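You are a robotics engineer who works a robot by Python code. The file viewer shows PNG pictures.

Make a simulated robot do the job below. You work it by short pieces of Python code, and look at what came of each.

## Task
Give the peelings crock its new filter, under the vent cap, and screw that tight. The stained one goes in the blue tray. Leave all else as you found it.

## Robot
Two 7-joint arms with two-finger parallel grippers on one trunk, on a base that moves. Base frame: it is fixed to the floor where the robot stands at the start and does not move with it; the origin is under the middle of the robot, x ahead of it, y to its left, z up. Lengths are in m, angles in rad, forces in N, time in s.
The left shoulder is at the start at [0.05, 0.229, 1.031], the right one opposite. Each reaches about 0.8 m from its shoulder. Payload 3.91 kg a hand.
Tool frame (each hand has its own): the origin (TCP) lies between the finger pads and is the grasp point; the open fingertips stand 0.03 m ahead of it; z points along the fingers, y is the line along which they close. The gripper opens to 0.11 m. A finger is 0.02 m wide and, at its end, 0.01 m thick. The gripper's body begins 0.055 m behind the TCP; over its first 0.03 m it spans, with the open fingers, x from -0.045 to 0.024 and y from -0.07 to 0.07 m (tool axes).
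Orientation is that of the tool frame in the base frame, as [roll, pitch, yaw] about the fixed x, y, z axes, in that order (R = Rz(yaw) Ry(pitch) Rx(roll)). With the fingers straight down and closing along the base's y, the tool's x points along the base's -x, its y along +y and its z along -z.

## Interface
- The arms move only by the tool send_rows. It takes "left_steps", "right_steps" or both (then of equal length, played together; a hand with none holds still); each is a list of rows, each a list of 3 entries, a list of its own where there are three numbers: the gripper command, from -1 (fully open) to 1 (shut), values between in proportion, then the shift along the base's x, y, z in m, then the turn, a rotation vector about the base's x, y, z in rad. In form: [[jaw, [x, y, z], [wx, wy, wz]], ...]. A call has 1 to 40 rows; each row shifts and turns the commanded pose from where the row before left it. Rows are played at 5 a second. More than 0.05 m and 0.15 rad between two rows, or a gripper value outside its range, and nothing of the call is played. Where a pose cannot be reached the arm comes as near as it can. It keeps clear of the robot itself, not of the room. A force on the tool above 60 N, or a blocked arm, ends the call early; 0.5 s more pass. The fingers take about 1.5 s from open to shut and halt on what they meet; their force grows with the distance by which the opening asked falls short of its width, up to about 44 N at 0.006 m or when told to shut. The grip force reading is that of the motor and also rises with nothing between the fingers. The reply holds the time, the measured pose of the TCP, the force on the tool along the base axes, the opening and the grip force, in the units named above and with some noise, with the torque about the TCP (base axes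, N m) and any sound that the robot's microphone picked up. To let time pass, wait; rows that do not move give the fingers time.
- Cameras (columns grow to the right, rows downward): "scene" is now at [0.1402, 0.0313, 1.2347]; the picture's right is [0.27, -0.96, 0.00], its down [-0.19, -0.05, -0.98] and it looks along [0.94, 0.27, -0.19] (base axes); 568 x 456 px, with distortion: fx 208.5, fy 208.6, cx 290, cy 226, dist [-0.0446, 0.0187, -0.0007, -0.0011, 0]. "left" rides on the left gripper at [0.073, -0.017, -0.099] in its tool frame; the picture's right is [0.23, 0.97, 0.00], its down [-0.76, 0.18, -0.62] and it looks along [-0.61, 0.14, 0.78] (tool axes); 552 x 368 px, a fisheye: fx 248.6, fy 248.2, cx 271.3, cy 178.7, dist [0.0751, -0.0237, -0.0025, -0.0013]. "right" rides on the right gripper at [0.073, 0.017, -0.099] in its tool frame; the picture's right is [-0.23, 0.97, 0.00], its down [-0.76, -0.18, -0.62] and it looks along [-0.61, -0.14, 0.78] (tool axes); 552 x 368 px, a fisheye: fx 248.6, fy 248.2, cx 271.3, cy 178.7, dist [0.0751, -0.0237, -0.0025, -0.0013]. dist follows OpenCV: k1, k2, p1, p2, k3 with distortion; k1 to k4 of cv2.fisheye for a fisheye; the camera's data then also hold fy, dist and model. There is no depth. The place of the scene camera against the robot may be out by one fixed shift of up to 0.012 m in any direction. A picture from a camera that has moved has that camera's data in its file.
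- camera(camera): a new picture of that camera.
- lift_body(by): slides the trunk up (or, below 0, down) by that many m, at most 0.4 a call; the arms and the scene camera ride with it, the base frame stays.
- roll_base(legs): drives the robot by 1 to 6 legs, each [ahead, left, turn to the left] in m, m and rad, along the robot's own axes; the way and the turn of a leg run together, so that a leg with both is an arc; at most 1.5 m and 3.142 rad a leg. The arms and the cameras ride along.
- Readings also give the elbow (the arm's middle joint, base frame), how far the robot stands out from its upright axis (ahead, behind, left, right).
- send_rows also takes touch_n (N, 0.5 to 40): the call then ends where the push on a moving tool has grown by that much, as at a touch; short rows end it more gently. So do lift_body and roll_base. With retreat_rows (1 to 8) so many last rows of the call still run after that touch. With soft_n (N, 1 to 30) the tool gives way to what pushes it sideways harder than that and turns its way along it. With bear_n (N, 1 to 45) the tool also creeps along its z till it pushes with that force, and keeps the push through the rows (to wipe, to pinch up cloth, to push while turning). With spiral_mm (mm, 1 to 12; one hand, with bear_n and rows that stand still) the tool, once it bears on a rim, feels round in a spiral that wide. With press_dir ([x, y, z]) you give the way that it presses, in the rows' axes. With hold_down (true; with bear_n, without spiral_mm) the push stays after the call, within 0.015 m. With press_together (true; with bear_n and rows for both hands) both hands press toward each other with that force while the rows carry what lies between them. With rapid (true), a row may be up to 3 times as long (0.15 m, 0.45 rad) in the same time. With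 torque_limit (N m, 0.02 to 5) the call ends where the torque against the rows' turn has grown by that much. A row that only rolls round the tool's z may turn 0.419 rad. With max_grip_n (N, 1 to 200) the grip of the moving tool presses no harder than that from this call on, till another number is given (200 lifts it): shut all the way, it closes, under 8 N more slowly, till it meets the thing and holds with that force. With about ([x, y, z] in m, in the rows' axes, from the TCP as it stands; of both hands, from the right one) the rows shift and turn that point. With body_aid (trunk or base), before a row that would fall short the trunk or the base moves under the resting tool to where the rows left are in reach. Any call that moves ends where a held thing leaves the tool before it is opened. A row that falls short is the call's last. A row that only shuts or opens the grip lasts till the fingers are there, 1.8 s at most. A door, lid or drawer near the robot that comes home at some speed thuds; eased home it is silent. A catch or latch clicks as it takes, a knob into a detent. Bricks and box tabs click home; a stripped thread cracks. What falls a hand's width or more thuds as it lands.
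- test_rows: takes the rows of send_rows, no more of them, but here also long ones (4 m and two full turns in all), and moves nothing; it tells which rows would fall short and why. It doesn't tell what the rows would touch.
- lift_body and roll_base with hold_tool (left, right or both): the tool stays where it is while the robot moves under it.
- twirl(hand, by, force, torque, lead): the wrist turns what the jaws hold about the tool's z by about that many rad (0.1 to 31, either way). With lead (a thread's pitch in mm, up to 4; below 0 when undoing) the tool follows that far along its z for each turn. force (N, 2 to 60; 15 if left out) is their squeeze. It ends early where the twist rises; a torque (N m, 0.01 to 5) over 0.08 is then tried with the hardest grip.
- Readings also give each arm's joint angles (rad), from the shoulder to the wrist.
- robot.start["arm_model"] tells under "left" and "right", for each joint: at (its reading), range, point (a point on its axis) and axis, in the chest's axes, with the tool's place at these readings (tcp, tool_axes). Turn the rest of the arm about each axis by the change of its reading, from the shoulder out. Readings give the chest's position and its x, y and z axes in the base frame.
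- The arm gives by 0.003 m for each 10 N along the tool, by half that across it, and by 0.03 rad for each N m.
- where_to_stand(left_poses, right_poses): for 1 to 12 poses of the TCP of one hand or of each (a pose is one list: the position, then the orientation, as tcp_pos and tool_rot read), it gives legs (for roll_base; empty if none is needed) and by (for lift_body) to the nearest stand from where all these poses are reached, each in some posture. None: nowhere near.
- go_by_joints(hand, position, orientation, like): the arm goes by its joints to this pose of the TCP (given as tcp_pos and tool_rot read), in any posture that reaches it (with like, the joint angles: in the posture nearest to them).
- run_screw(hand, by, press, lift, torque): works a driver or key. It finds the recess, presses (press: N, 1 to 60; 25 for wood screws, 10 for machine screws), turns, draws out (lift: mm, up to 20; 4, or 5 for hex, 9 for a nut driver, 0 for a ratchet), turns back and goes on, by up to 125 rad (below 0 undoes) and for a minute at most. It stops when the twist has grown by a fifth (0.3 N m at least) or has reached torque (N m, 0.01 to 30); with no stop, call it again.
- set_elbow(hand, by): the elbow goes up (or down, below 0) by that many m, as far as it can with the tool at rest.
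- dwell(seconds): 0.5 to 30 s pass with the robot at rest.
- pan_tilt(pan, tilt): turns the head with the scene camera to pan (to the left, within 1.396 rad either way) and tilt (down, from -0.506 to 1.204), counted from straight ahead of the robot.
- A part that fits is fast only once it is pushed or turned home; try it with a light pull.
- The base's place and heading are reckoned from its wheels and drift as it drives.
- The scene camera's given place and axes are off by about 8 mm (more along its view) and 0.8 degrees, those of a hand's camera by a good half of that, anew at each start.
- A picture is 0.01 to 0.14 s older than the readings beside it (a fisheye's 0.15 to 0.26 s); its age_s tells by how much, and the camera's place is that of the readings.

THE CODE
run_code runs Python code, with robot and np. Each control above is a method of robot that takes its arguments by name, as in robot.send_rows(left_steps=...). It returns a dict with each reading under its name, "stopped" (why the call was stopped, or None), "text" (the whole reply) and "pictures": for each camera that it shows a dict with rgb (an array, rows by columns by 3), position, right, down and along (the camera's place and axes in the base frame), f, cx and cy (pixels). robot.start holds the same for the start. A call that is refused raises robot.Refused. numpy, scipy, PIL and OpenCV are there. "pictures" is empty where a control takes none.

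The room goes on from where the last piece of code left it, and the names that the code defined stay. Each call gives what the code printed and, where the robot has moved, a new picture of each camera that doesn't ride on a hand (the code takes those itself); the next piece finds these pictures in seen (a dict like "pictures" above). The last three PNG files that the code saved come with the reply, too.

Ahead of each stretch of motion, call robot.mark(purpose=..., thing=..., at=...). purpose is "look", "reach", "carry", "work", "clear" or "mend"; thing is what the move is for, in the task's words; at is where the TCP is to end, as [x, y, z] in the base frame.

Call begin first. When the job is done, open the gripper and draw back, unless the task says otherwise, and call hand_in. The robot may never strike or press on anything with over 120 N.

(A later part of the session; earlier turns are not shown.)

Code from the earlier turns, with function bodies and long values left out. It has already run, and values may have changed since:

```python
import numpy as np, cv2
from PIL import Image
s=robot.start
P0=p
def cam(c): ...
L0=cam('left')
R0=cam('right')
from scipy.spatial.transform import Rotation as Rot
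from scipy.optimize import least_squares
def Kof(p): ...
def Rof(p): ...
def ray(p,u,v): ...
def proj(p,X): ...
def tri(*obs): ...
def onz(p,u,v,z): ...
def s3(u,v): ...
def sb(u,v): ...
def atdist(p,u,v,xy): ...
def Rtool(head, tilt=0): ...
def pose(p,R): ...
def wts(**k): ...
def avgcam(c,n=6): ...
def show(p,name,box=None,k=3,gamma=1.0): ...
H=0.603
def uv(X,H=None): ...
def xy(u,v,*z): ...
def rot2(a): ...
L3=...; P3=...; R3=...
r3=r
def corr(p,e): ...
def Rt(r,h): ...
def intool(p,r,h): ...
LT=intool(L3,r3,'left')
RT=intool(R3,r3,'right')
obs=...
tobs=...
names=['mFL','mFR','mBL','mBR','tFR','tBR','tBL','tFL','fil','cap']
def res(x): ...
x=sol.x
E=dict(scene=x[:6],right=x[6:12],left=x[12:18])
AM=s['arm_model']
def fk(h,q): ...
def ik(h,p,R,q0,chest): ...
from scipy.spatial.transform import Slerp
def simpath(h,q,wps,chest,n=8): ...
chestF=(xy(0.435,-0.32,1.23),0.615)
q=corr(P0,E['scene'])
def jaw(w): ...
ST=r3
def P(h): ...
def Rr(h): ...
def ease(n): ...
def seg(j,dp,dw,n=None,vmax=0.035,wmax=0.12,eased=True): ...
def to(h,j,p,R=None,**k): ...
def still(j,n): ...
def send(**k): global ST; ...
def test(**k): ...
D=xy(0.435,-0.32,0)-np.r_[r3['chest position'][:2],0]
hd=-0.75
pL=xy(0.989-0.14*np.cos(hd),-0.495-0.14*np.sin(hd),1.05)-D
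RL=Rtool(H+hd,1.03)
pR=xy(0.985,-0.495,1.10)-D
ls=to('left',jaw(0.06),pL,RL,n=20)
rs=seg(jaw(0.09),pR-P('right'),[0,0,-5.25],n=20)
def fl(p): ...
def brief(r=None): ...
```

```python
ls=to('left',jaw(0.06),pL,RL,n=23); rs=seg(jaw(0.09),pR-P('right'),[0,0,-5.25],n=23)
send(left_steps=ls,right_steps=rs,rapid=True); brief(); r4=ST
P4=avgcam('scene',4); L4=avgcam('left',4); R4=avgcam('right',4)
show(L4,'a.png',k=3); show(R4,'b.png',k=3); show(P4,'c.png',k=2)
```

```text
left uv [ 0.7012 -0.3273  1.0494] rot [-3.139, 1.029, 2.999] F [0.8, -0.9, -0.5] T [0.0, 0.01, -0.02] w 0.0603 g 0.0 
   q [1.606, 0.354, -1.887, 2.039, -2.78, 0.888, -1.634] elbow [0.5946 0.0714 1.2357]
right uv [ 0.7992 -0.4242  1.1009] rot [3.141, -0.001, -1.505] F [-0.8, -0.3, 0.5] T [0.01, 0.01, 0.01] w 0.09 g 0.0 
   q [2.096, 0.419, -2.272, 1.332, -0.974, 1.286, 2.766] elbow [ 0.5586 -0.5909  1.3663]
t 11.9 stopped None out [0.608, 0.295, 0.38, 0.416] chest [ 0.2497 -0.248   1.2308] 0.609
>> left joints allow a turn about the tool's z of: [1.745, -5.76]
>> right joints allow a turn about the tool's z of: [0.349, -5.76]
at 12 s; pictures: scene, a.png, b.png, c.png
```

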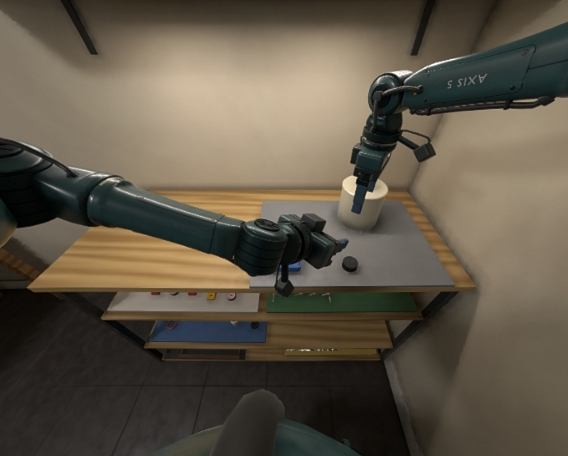

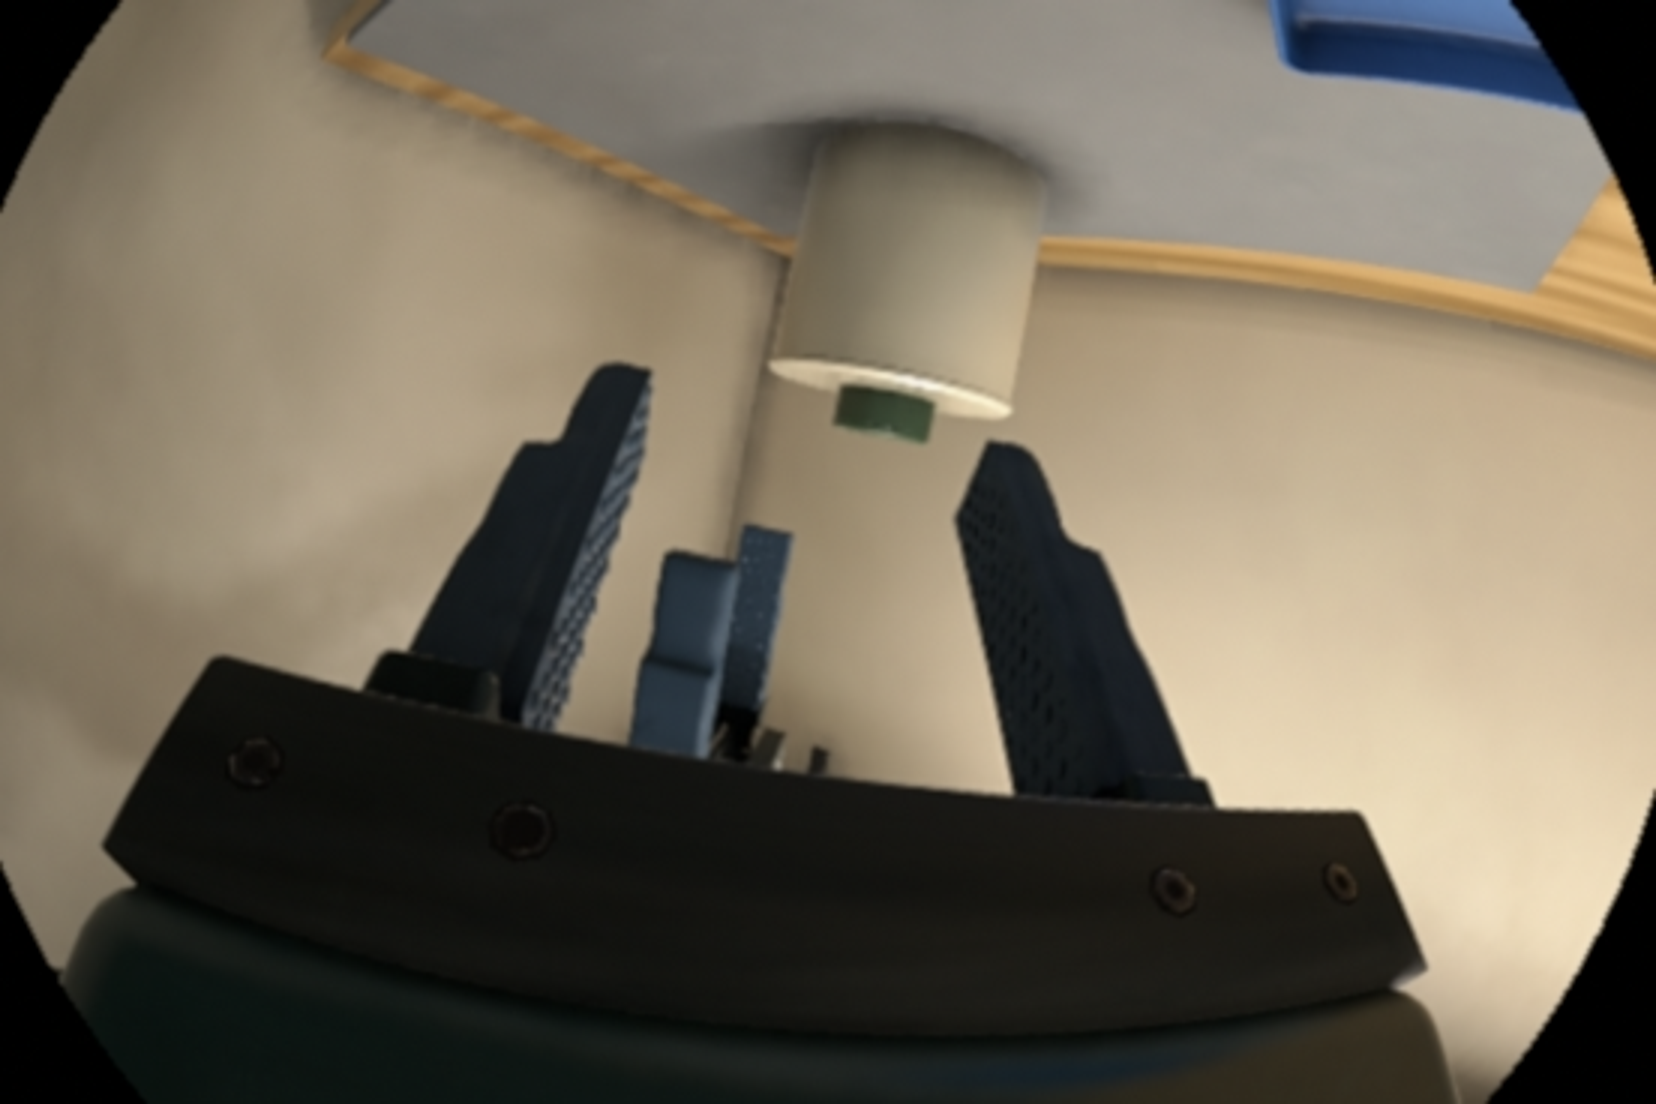

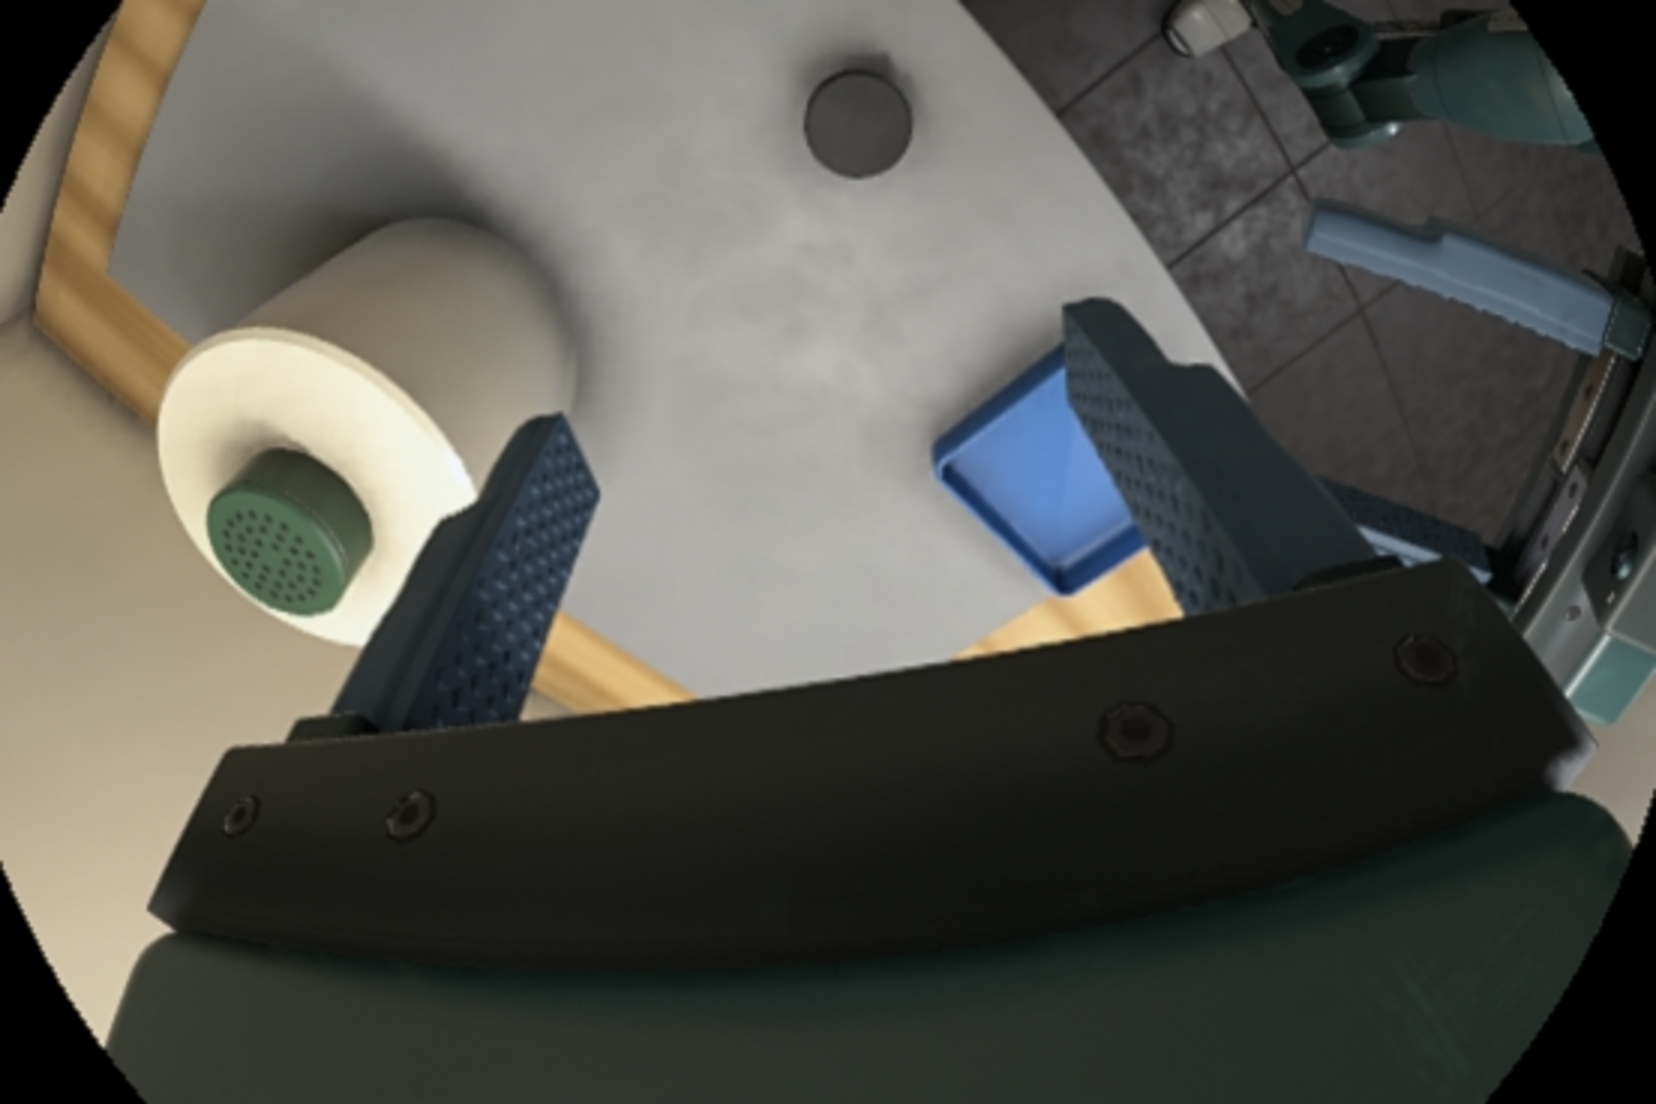

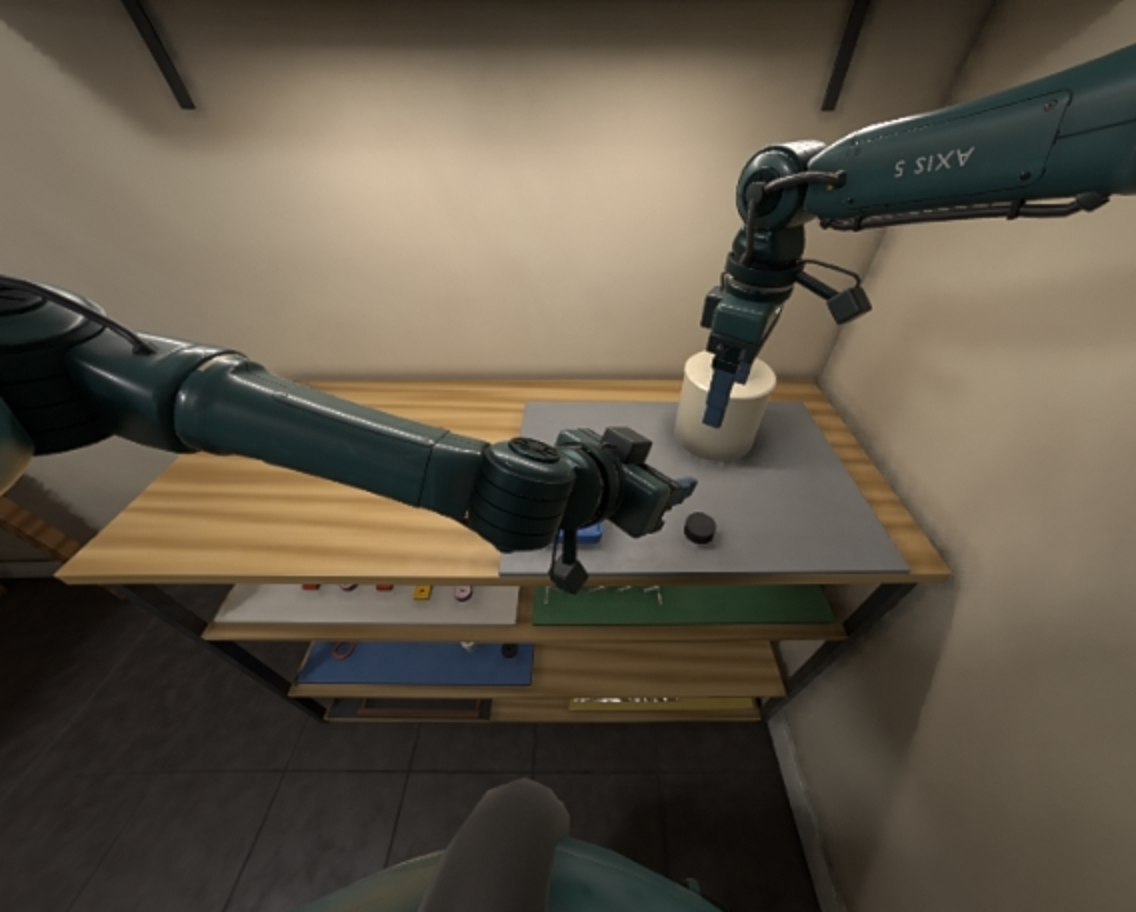

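```python
ST=robot.roll_base(legs=[[0.182,-0.075,0.0]]); brief(); r5=ST
P5=avgcam('scene',4); L5=avgcam('left',4); R5=avgcam('right',4)
show(L5,'a.png',k=3); show(R5,'b.png',k=3); show(P5,'c.png',k=3)
```

```text
left uv [ 0.8704 -0.3935  1.0503] rot [-3.138, 1.03, 3.0] F [0.4, 0.3, 0.3] T [0.0, -0.02, -0.03] w 0.0603 g 0.1 
   q [1.606, 0.354, -1.887, 2.039, -2.78, 0.888, -1.634] elbow [0.7646 0.0054 1.233 ]
right uv [ 0.9676 -0.4899  1.0995] rot [3.141, -0.002, -1.498] F [-0.4, 0.3, -0.1] T [-0.01, 0.01, 0.01] w 0.09 g 0.1 
   q [2.094, 0.419, -2.271, 1.332, -0.974, 1.285, 2.763] elbow [ 0.7263 -0.6544  1.362 ]
t 17.7 stopped stopped in leg 1: the robot was blocked (the scanner: something stands in the base's way); the commanded pose is now the measured one out [0.608, 0.295, 0.38, 0.416] chest [ 0.4185 -0.3167  1.2303] 0.612
>> stops so far: 1
>> stopped in leg 1: the robot was blocked (the scanner: something stands in the base's way); the commanded pose is now the measured one
at 18 s; pictures: scene, a.png, b.png, c.png
```

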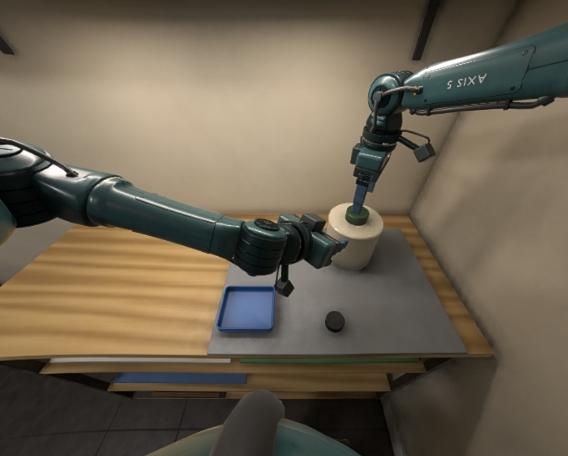

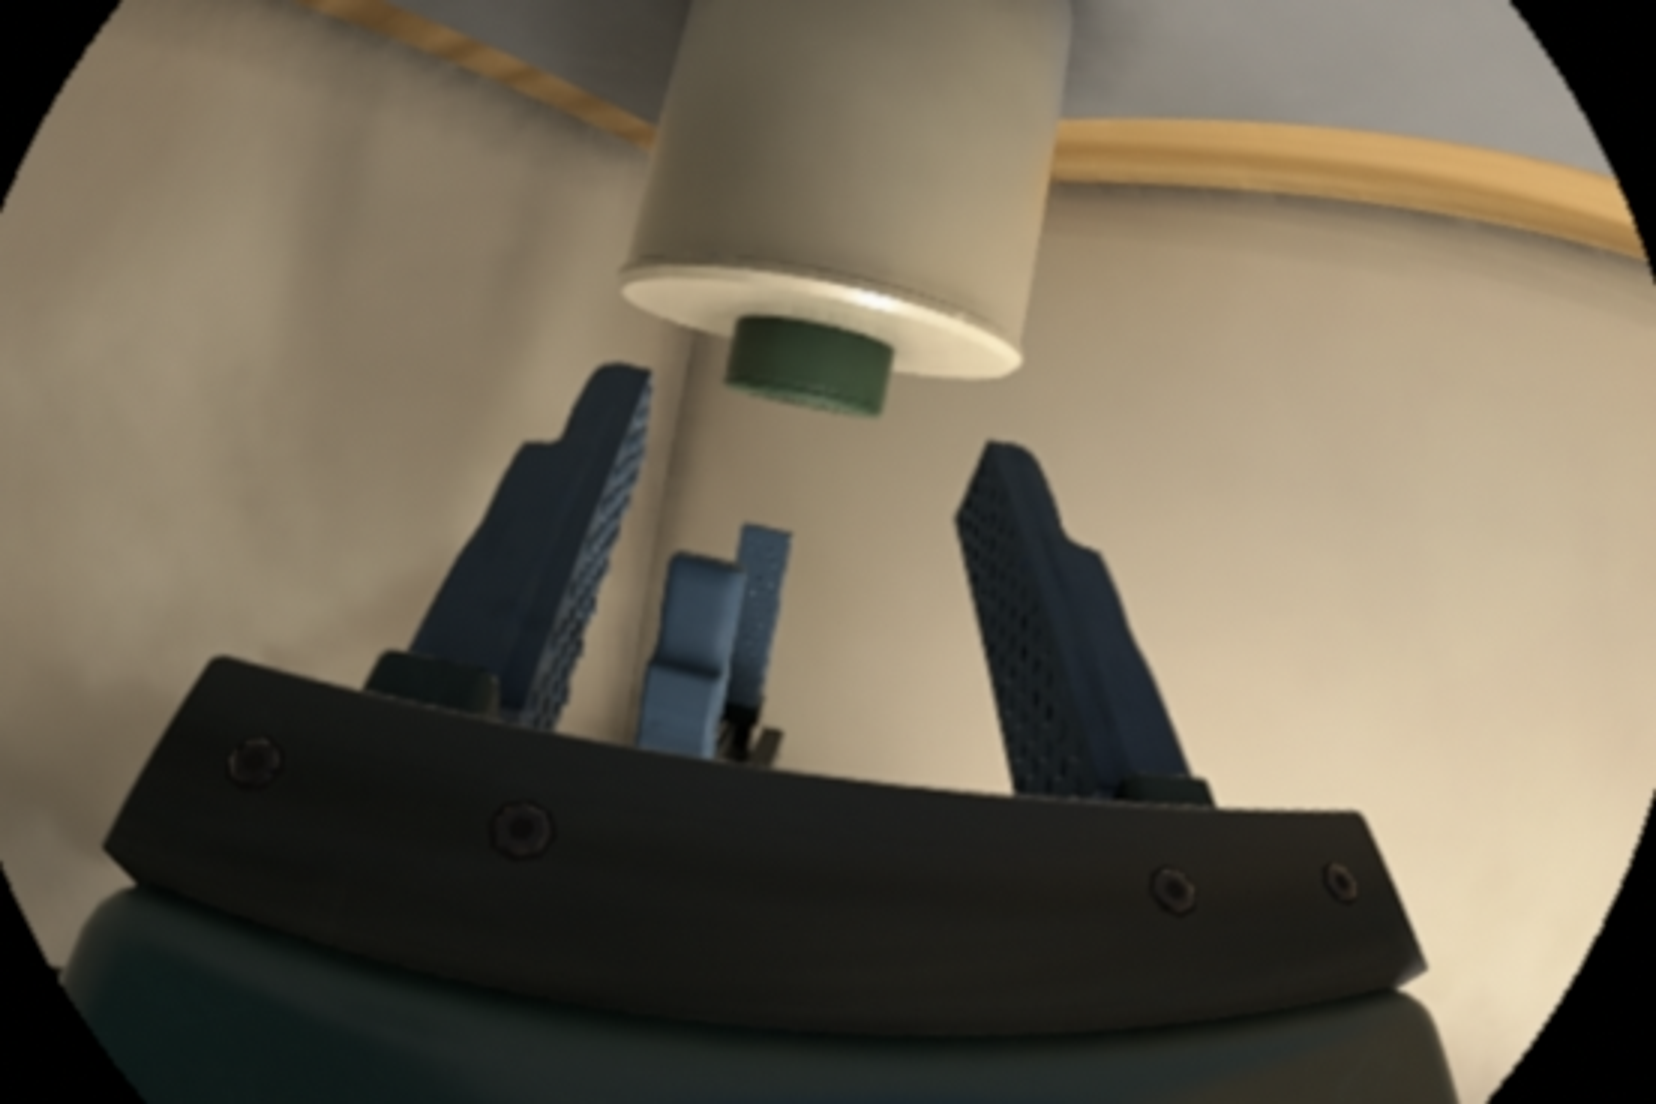

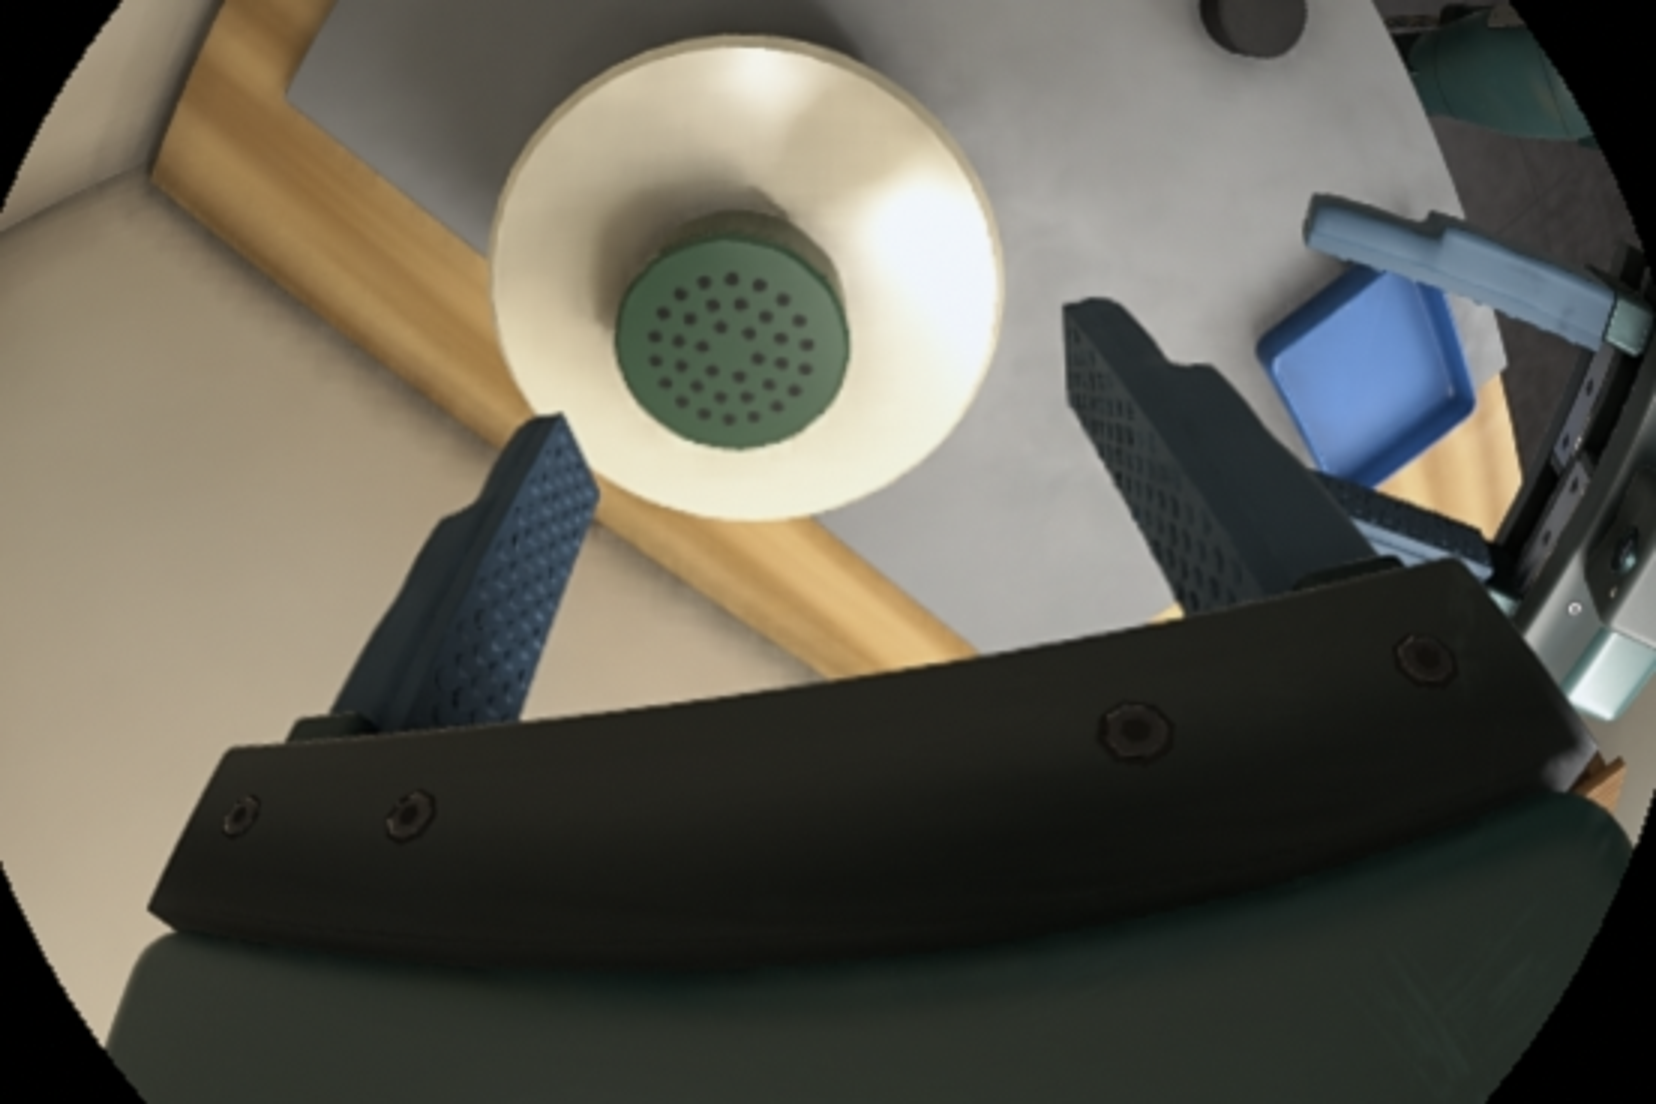

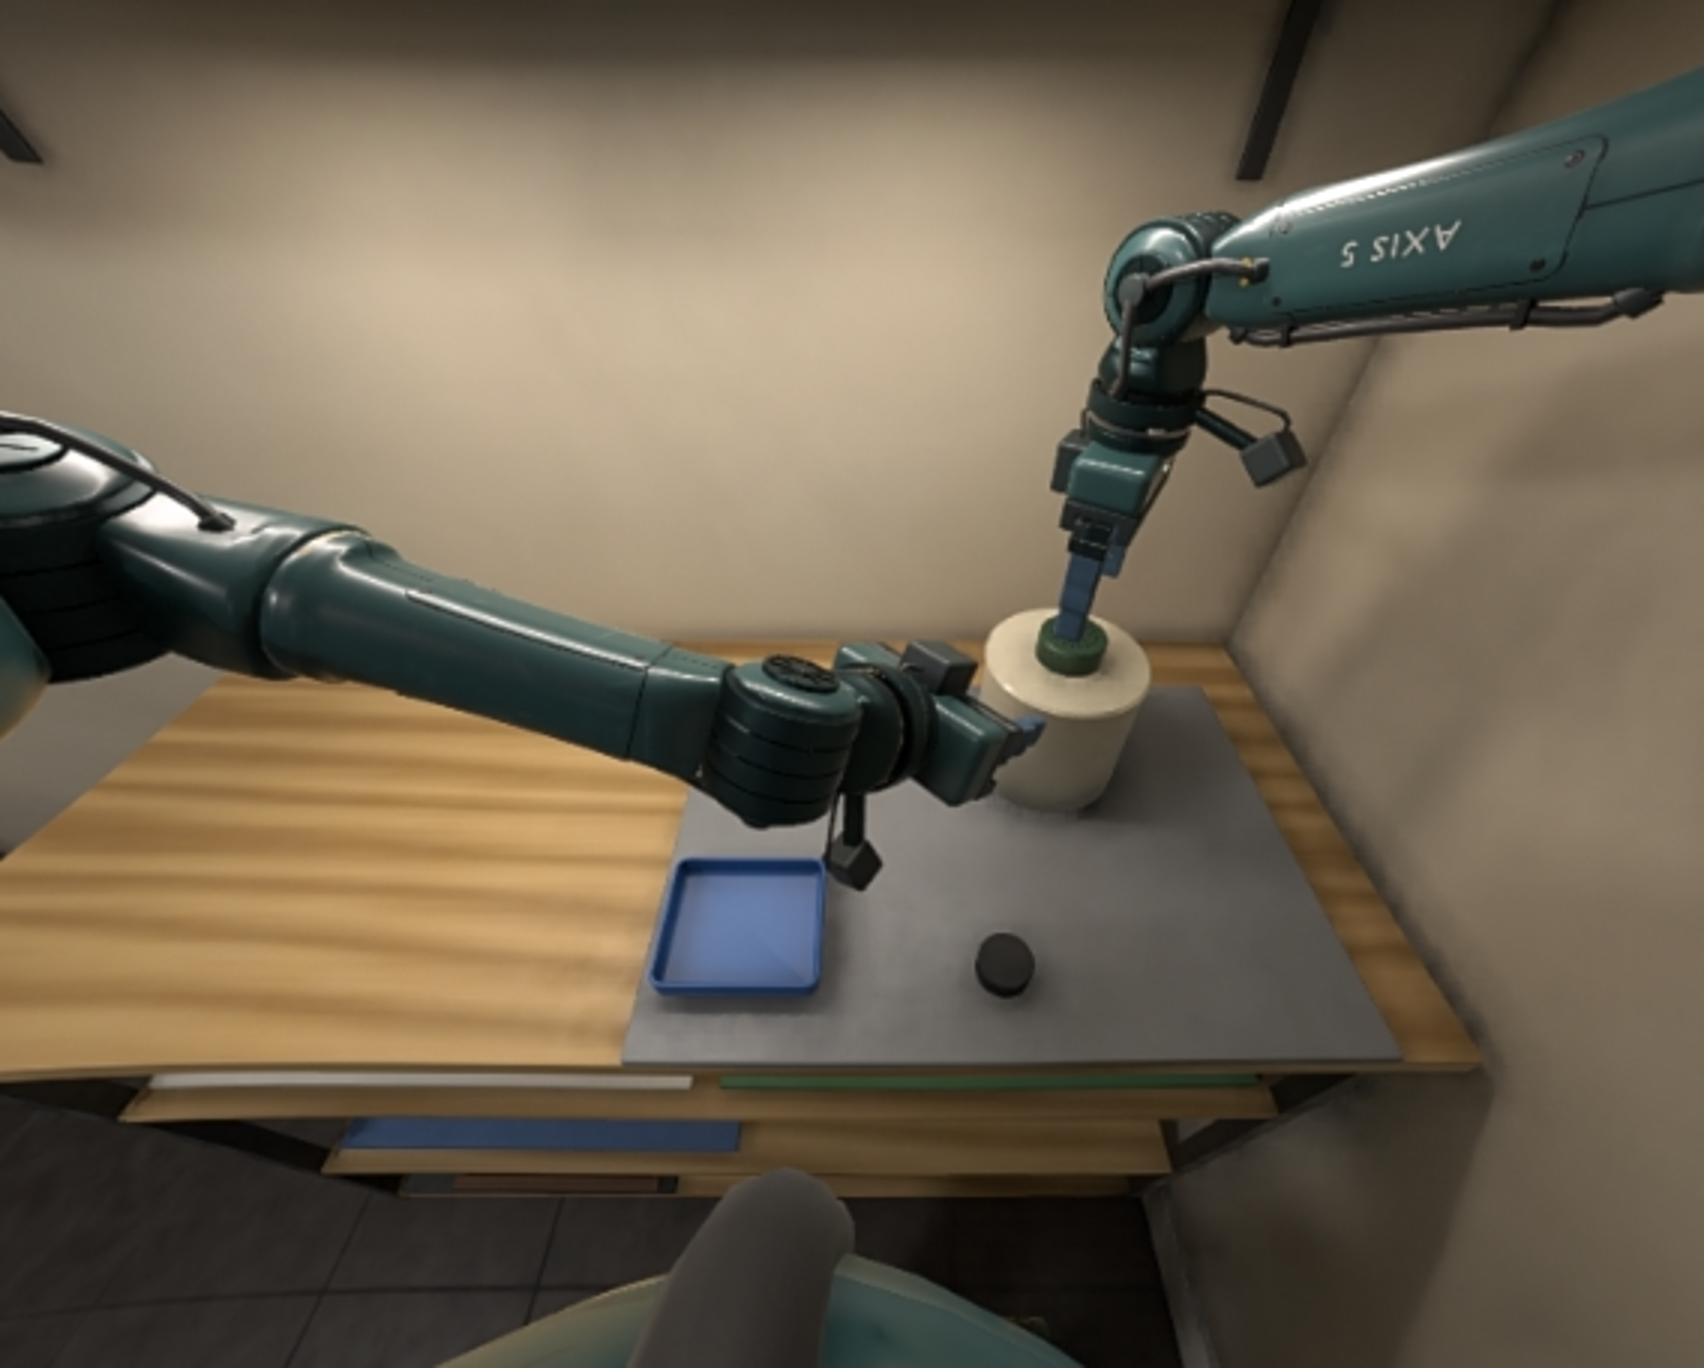

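```python
obs2=obs+[
('r',R4,dict(mBR=(106,272),tBR=(33,323),fil=(859,125),cap=(273,556))),
('l',L4,dict(mFR=(346,40),tFR=(322,55),mBL=(1533,293),tBR=(787,256),cap=(881,432))),
('s5',P5,dict(mFL=(622,1062),mFR=(1403,1057),mBR=(1200,688),tFR=(1483,1062),tBR=(1222,644),fil=(1006,960))),
('r5',R5,dict(mBR=(286,96),tBR=(150,177),mFL=(1507,369),cap=(730.3,352))),
('l5',L5,dict(cap=(803,399))),
]
# fingertips: (camera, picture in its tool frame, half opening, pixels)
tobs2=[('r',RT,.055,[(516,425),(556,499),(1117,297),(1119,388)]),('l',LT,.055,[(517,347),(517,438),(1103,468),(1066,541)]),
 ('r',RT,.045,[(562,412),(601,493),(1063,306),(1066,400)]),('l',LT,.0301,[(652,371),None,(988,441),(954,518)])]
def meanT(lst,h):
    qs=[intool(p,r,h) for p,r in lst]; q=dict(qs[0])
    for k in('position','right','down','along'): q[k]=np.mean([a[k] for a in qs],0)
    print([a['position'] for a in qs]); return q
LT.update(meanT([(L0,s),(L3,r3),(L4,r4),(L5,r5)],'left')); RT.update(meanT([(R0,s),(R3,r3),(R4,r4),(R5,r5)],'right'))
def res2(x):
    E=dict(s=x[:6],r=x[6:12],l=x[12:18]); g=x[18:26]; od=x[26:29]; X=dict(zip(names,x[29:].reshape(-1,3))); o=[]
    for c,p,d in obs2:
        q=corr(p,E[c[0]])
        for n,u in d.items():
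            Y=X[n]
            if len(c)==1: Y=Rot.from_euler('z',od[2]).apply(Y-[.5,0,0])+[.5+od[0],od[1],0]
            o+=list((proj(q,Y)[0]-s3(*u))/0.7)
    w,zt_=g[:2]
    for c,p,hw,a in tobs2:
        q=corr(p,E[c])
        for Y,u in zip([[w,-hw,zt_],[-w,-hw,zt_],[w,hw,zt_],[-w,hw,zt_]],a):
            if u: o+=list((proj(q,Y)[0]-s3(*u))/0.8)
    for c,p,a,b in tobs:
        q=corr(p,E[c])
        o+=list(((proj(q,[[g[2],-g[3],g[4]],[g[5],-g[6],g[7]],[g[5],g[6],g[7]],[g[2],g[3],g[4]]])-[s3(*u) for u in b])/0.8).ravel())
    # right hand's far finger seen by the left camera
    for p,r,us in[(L5,r5,[(744,523),(792,532)]),(L4,r4,[(745,524),(793,533)])]:
        Y=Rt(r,'right').apply([[w,-.045,zt_],[-w,-.045,zt_]])+r['right_tcp_pos']
        o+=list(((proj(corr(p,E['l']),Y)-[s3(*u) for u in us])/1.0).ravel())
    o+=[(zt_-.03)/.001,(w-.01)/.002,(g[2]-.024)/.005,(g[5]-g[2])/.001]
    o+=list(E['s']/[.01,.01,.02,.014,.014,.014])+list(E['r']/[.004,.004,.01,.008,.008,.008])+list(E['l']/[.004,.004,.01,.008,.008,.008])+list(od/.005)
    o+=[(X[n][2]-X['mFL'][2])/.001 for n in('mFR','mBL','mBR')]+[(X[n][2]-X['tFL'][2])/.001 for n in('tFR','tBL','tBR')]
    return np.array(o)
sol2=least_squares(res2,np.r_[x[:26],0,0,0,x[26:]],loss='soft_l1',x_scale=.01)
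x2=sol2.x; E=dict(scene=x2[:6],right=x2[6:12],left=x2[12:18]); print(E,x2[18:29]); print(np.round(res2(x2),1))
XX=dict(zip(names,x2[29:].reshape(-1,3)))
for n,X in XX.items(): print(n,X,uv(X))
def circ(c,r,z,n=72):
    a=np.linspace(0,2*np.pi,n); return np.c_[c[0]+r*np.cos(a),c[1]+r*np.sin(a),np.full(n,z)]
def overlay(p,cname,curves,name,box=None,k=5,gamma=1.):
    q=corr(p,E[cname]); im=p['rgb']; box=box or (0,0,im.shape[1],im.shape[0]); im=im[box[1]:box[3],box[0]:box[2]]
    im=(255*(im/255.)**gamma).astype(np.uint8)
    im=np.ascontiguousarray(cv2.resize(im,None,fx=k,fy=k,interpolation=cv2.INTER_CUBIC))
    cols=[(255,0,0),(0,120,255),(255,0,255),(255,200,0),(0,255,255),(0,255,0)]
    for i,C in enumerate(curves):
        for u in (proj(q,C)-box[:2]+.5)*k-.5: cv2.circle(im,(int(round(u[0])),int(round(u[1]))),1,cols[i%6],-1)
    Image.fromarray(im).save(name)
C=XX['cap']
cv=[circ(C,.028,C[2]),circ(C,.028,C[2]-.024),circ(C,.074,C[2]-.03)]
overlay(R5,'right',cv,'a.png',(150,0,350,190),6); overlay(L5,'left',cv,'b.png',(190,60,360,160),8)
```

```text
[array([ 0.0731, -0.0181, -0.0977]), array([ 0.0724, -0.0165, -0.0995]), array([ 0.0725, -0.0171, -0.1003]), array([ 0.0729, -0.0177, -0.1002])]
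[array([ 0.0733,  0.017 , -0.0987]), array([ 0.0747,  0.0176, -0.0982]), array([ 0.0728,  0.0183, -0.0989]), array([ 0.0734,  0.0178, -0.0992])]
{'scene': array([ 0.0118, -0.001 ,  0.0194,  0.0025, -0.0131, -0.0105]), 'right': array([-0.0003,  0.0045,  0.0159,  0.0053,  0.0008,  0.001 ]), 'left': array([ 0.0012, -0.005 ,  0.0112, -0.002 , -0.0058, -0.001 ])} [ 0.0092  0.0285  0.0228  0.0454 -0.064   0.0227  0.0249 -0.064   0.0002
  0.0001 -0.003 ]
[-0.5 -0.2  0.1 -0.4  1.3  0.5  0.1  0.8  0.3 -0.9 -1.2 -0.1 -0.7 -0.3
  0.6  1.   0.9 -0.9 -0.4  0.3  0.5  0.5  0.7  0.4  0.1  0.3  0.5  0.8
 -0.7  0.3  0.5 -0.1  0.2  0.6  0.4  0.8  0.8 -0.1  0.5  0.7  0.3  0.4
  0.5 -0.6  0.8  0.8 -0.  -0.7 -1.  -1.  -0.7 -0.3  0.   0.6  0.5  1.
 -0.4 -0.1  0.7  0.2 -0.2  1.8 -1.1  0.8  0.   0.3  0.   0.5  0.1  2.1
 -0.  -1.5 -1.  -1.1 -0.5  0.3  0.2 -0.1 -0.3  0.  -0.9  1.7  1.1  0.7
 -0.2 -0.9  0.3 -1.6  0.4 -0.1  0.4 -0.7 -0.3  0.1  2.3  0.2  2.3 -0.4
  0.9  0.6 -0.7 -0.2 -0.6 -0.6 -0.  -0.1 -0.8 -1.2 -0.3 -0.4 -0.4  0.1
 -0.4 -0.6 -0.9 -2.4 -0.4 -2.   0.3 -0.9  1.2 -0.7  0.3 -0.   0.1  1.4
 -0.2  0.  -0.2  1.3  0.9  0.1  0.6 -1.   0.6 -0.3 -0.1 -0.3  0.5  0.3
 -0.1 -0.2 -1.   0.1  0.2  0.1  2.1  0.2 -0.7 -0.6 -0.2 -0.2 -0.1  0.5
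 -0.3  0.6 -0.1 -0.6 -0.2 -0.4 -0.1  0.  -0.   0.1 -0.4 -0.1 -0.2  0.
 -0.1 -0.1 -1.1  0.  -1.2  1.2 -2.1  1.4 -1.5 -0.4 -0.2 -0.1  1.2 -0.1
  1.   0.2 -0.9 -0.8 -0.1  1.1  1.6  0.7  0.1  0.1  0.3 -1.3  1.1 -0.3
 -0.7 -0.1  0.   0.  -0.6  0.2 -0.   0.2 -0.2 -0.1  0.2]
mFL [0.6535 0.2794 0.8502] [ 0.6967 -0.1405  0.8502]
mFR [ 0.992  -0.187   0.8504] [ 0.711  -0.7167  0.8504]
mBL [0.9748 0.5114 0.8502] [ 1.0929 -0.1316  0.8502]
mBR [1.3121 0.0442 0.8504] [ 1.1057 -0.7076  0.8504]
tFR [ 1.0306 -0.24    0.8408] [ 0.7128 -0.7821  0.8408]
tBR [1.4292 0.0438 0.8413] [ 1.202  -0.7745  0.8413]
tBL [0.68  1.083 0.841] [1.1743 0.5064 0.841 ]
tFL [0.2839 0.7907 0.8411] [0.6822 0.4903 0.8411]
fil [0.8758 0.0848 0.871 ] [ 0.7694 -0.4269  0.871 ]
cap [1.0968 0.1549 1.0192] [ 0.9913 -0.4944  1.0192]
at 18 s; pictures: a.png, b.png
```

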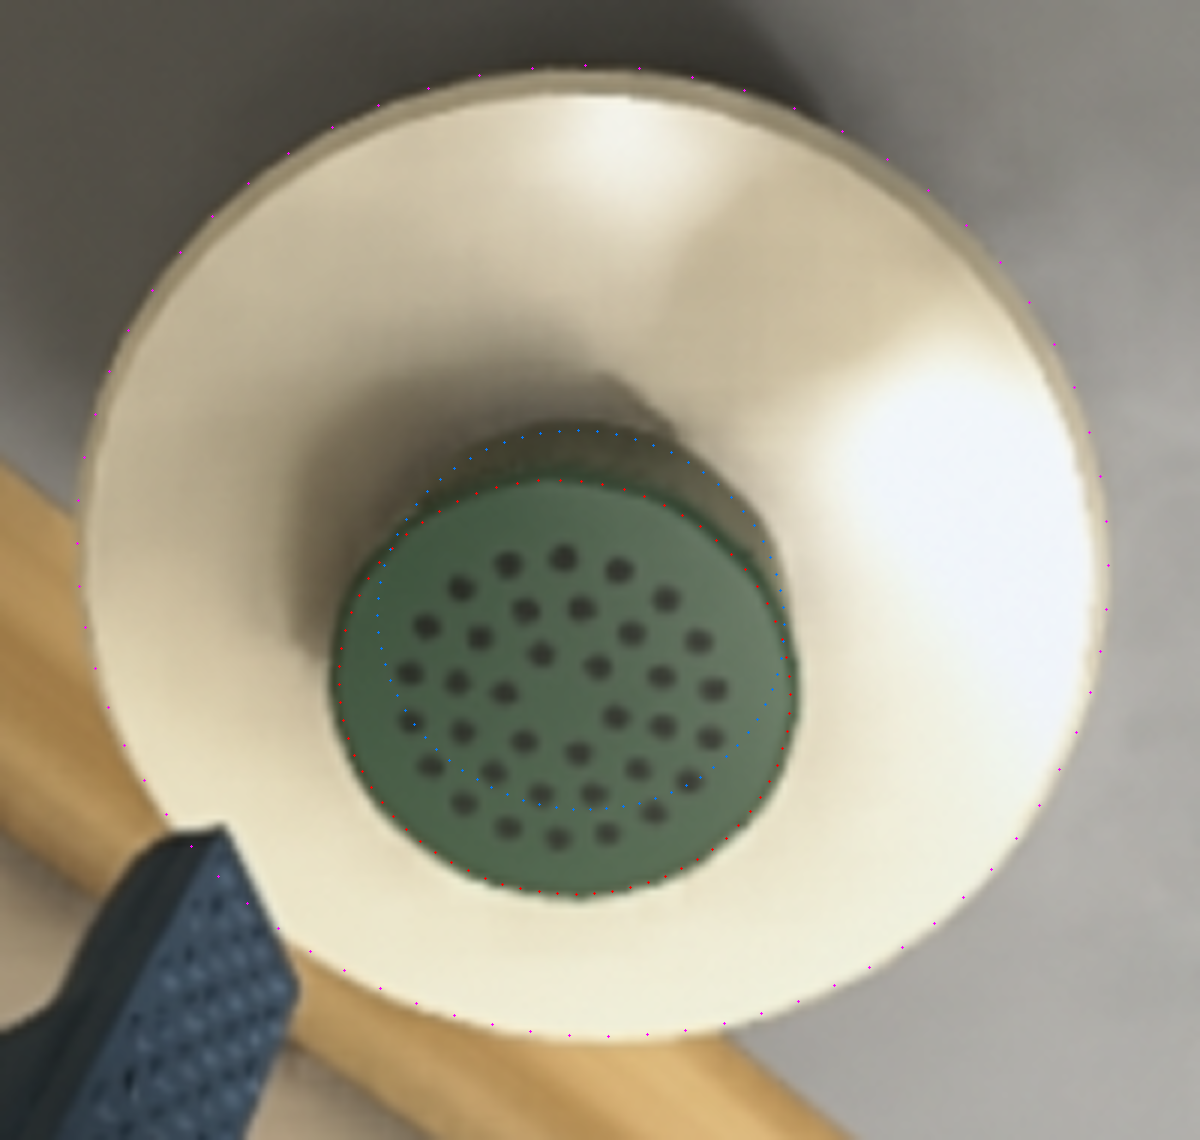

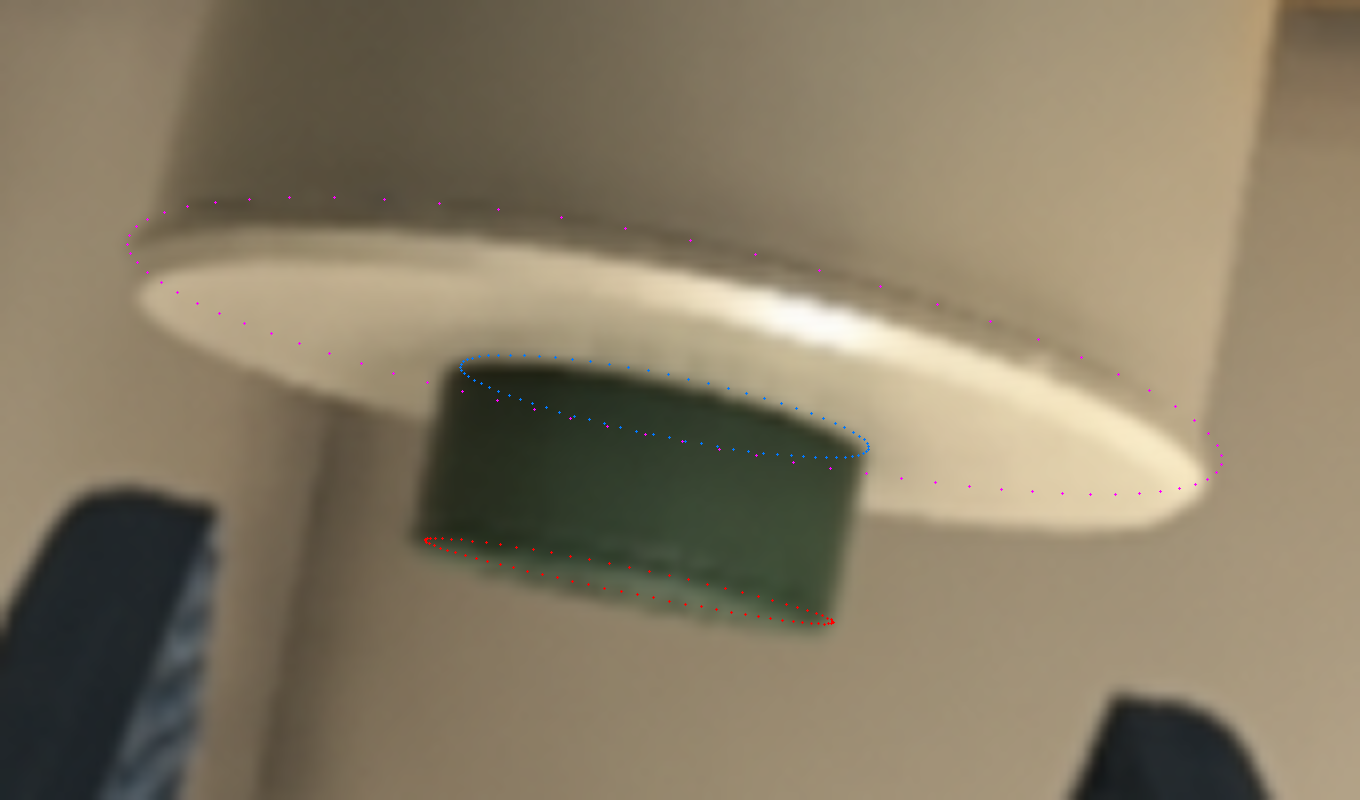

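```python
def bez(ctrl,t):
    c=[np.array(a,float) for a in ctrl]
    while len(c)>1: c=[(1-t)*a+t*b for a,b in zip(c[:-1],c[1:])]
    return c[0]
def curve(h,j,ctrl,R=None,n=8,dw=None):
    ts=np.r_[0,np.cumsum(ease(n))]; pts=np.array([bez([P(h)]+list(ctrl),t) for t in ts])
    if dw is None: dw=(R*Rr(h).inv()).as_rotvec() if R is not None else np.zeros(3)
    return [[j,d.tolist(),(np.array(dw)*f).tolist()] for d,f in zip(np.diff(pts,axis=0),ease(n))]
def dirv(a): return np.array([np.cos(a),np.sin(a),0])
def atz(p,z): return np.array([p[0],p[1],z])
CAP=XX['cap'].copy()
HOLD=atz(CAP,1.018)-0.083*dirv(H+hd)
yawR=ST['right_tool_rot'][2]+np.pi-0.1
ls=curve('left',jaw(0.016),[HOLD+[0,0,0.03],HOLD+[0,0,0.005]],RL,n=9)
rs=curve('right',jaw(0.072),[atz(CAP,1.09),atz(CAP,1.07),atz(CAP,1.029)],Rtool(yawR),n=9)
test(left_steps=ls,right_steps=rs)
robot.mark(purpose='reach',thing='vent cap (right hand) and shoulder of the crock (left hand)',at=fl(atz(CAP,1.029)))
send(left_steps=ls,right_steps=rs); brief(); r6=ST
P6=avgcam('scene',3); L6=avgcam('left',4); R6=avgcam('right',4)
cv=[circ(C,.0285,1.0195),circ(C,.0285,.996),circ(C,.072,.995)]
overlay(R6,'right',cv,'a.png',None,3); overlay(L6,'left',cv,'b.png',None,3,.7); show(P6,'c.png',(240,100,460,300),5)
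```

```text
every row is in reach
left uv [ 0.9307 -0.4366  1.0243] rot [-3.139, 1.03, 3.0] F [0.1, 0.3, 0.9] T [-0.03, 0.0, 0.01] w 0.0159 g 0.0 
   q [1.548, 0.194, -1.892, 1.702, -2.747, 0.726, -1.695] elbow [ 0.7737 -0.0471  1.215 ]
right uv [ 0.9926 -0.494   1.0295] rot [-3.141, -0.002, -1.599] F [-0.3, 0.0, 0.9] T [0.01, -0.01, 0.0] w 0.0718 g 0.0 
   q [1.936, 0.368, -2.304, 1.211, -1.004, 1.183, 2.81] elbow [ 0.7509 -0.6423  1.3225]
t 20.0 stopped None out [0.631, 0.295, 0.328, 0.401] chest [ 0.4184 -0.3166  1.2303] 0.612
>> left joints allow a turn about the tool's z of: [1.745, -5.76]
>> right joints allow a turn about the tool's z of: [0.175, -5.76]
>> stops so far: 1
at 20 s; pictures: scene, a.png, b.png, c.png
```

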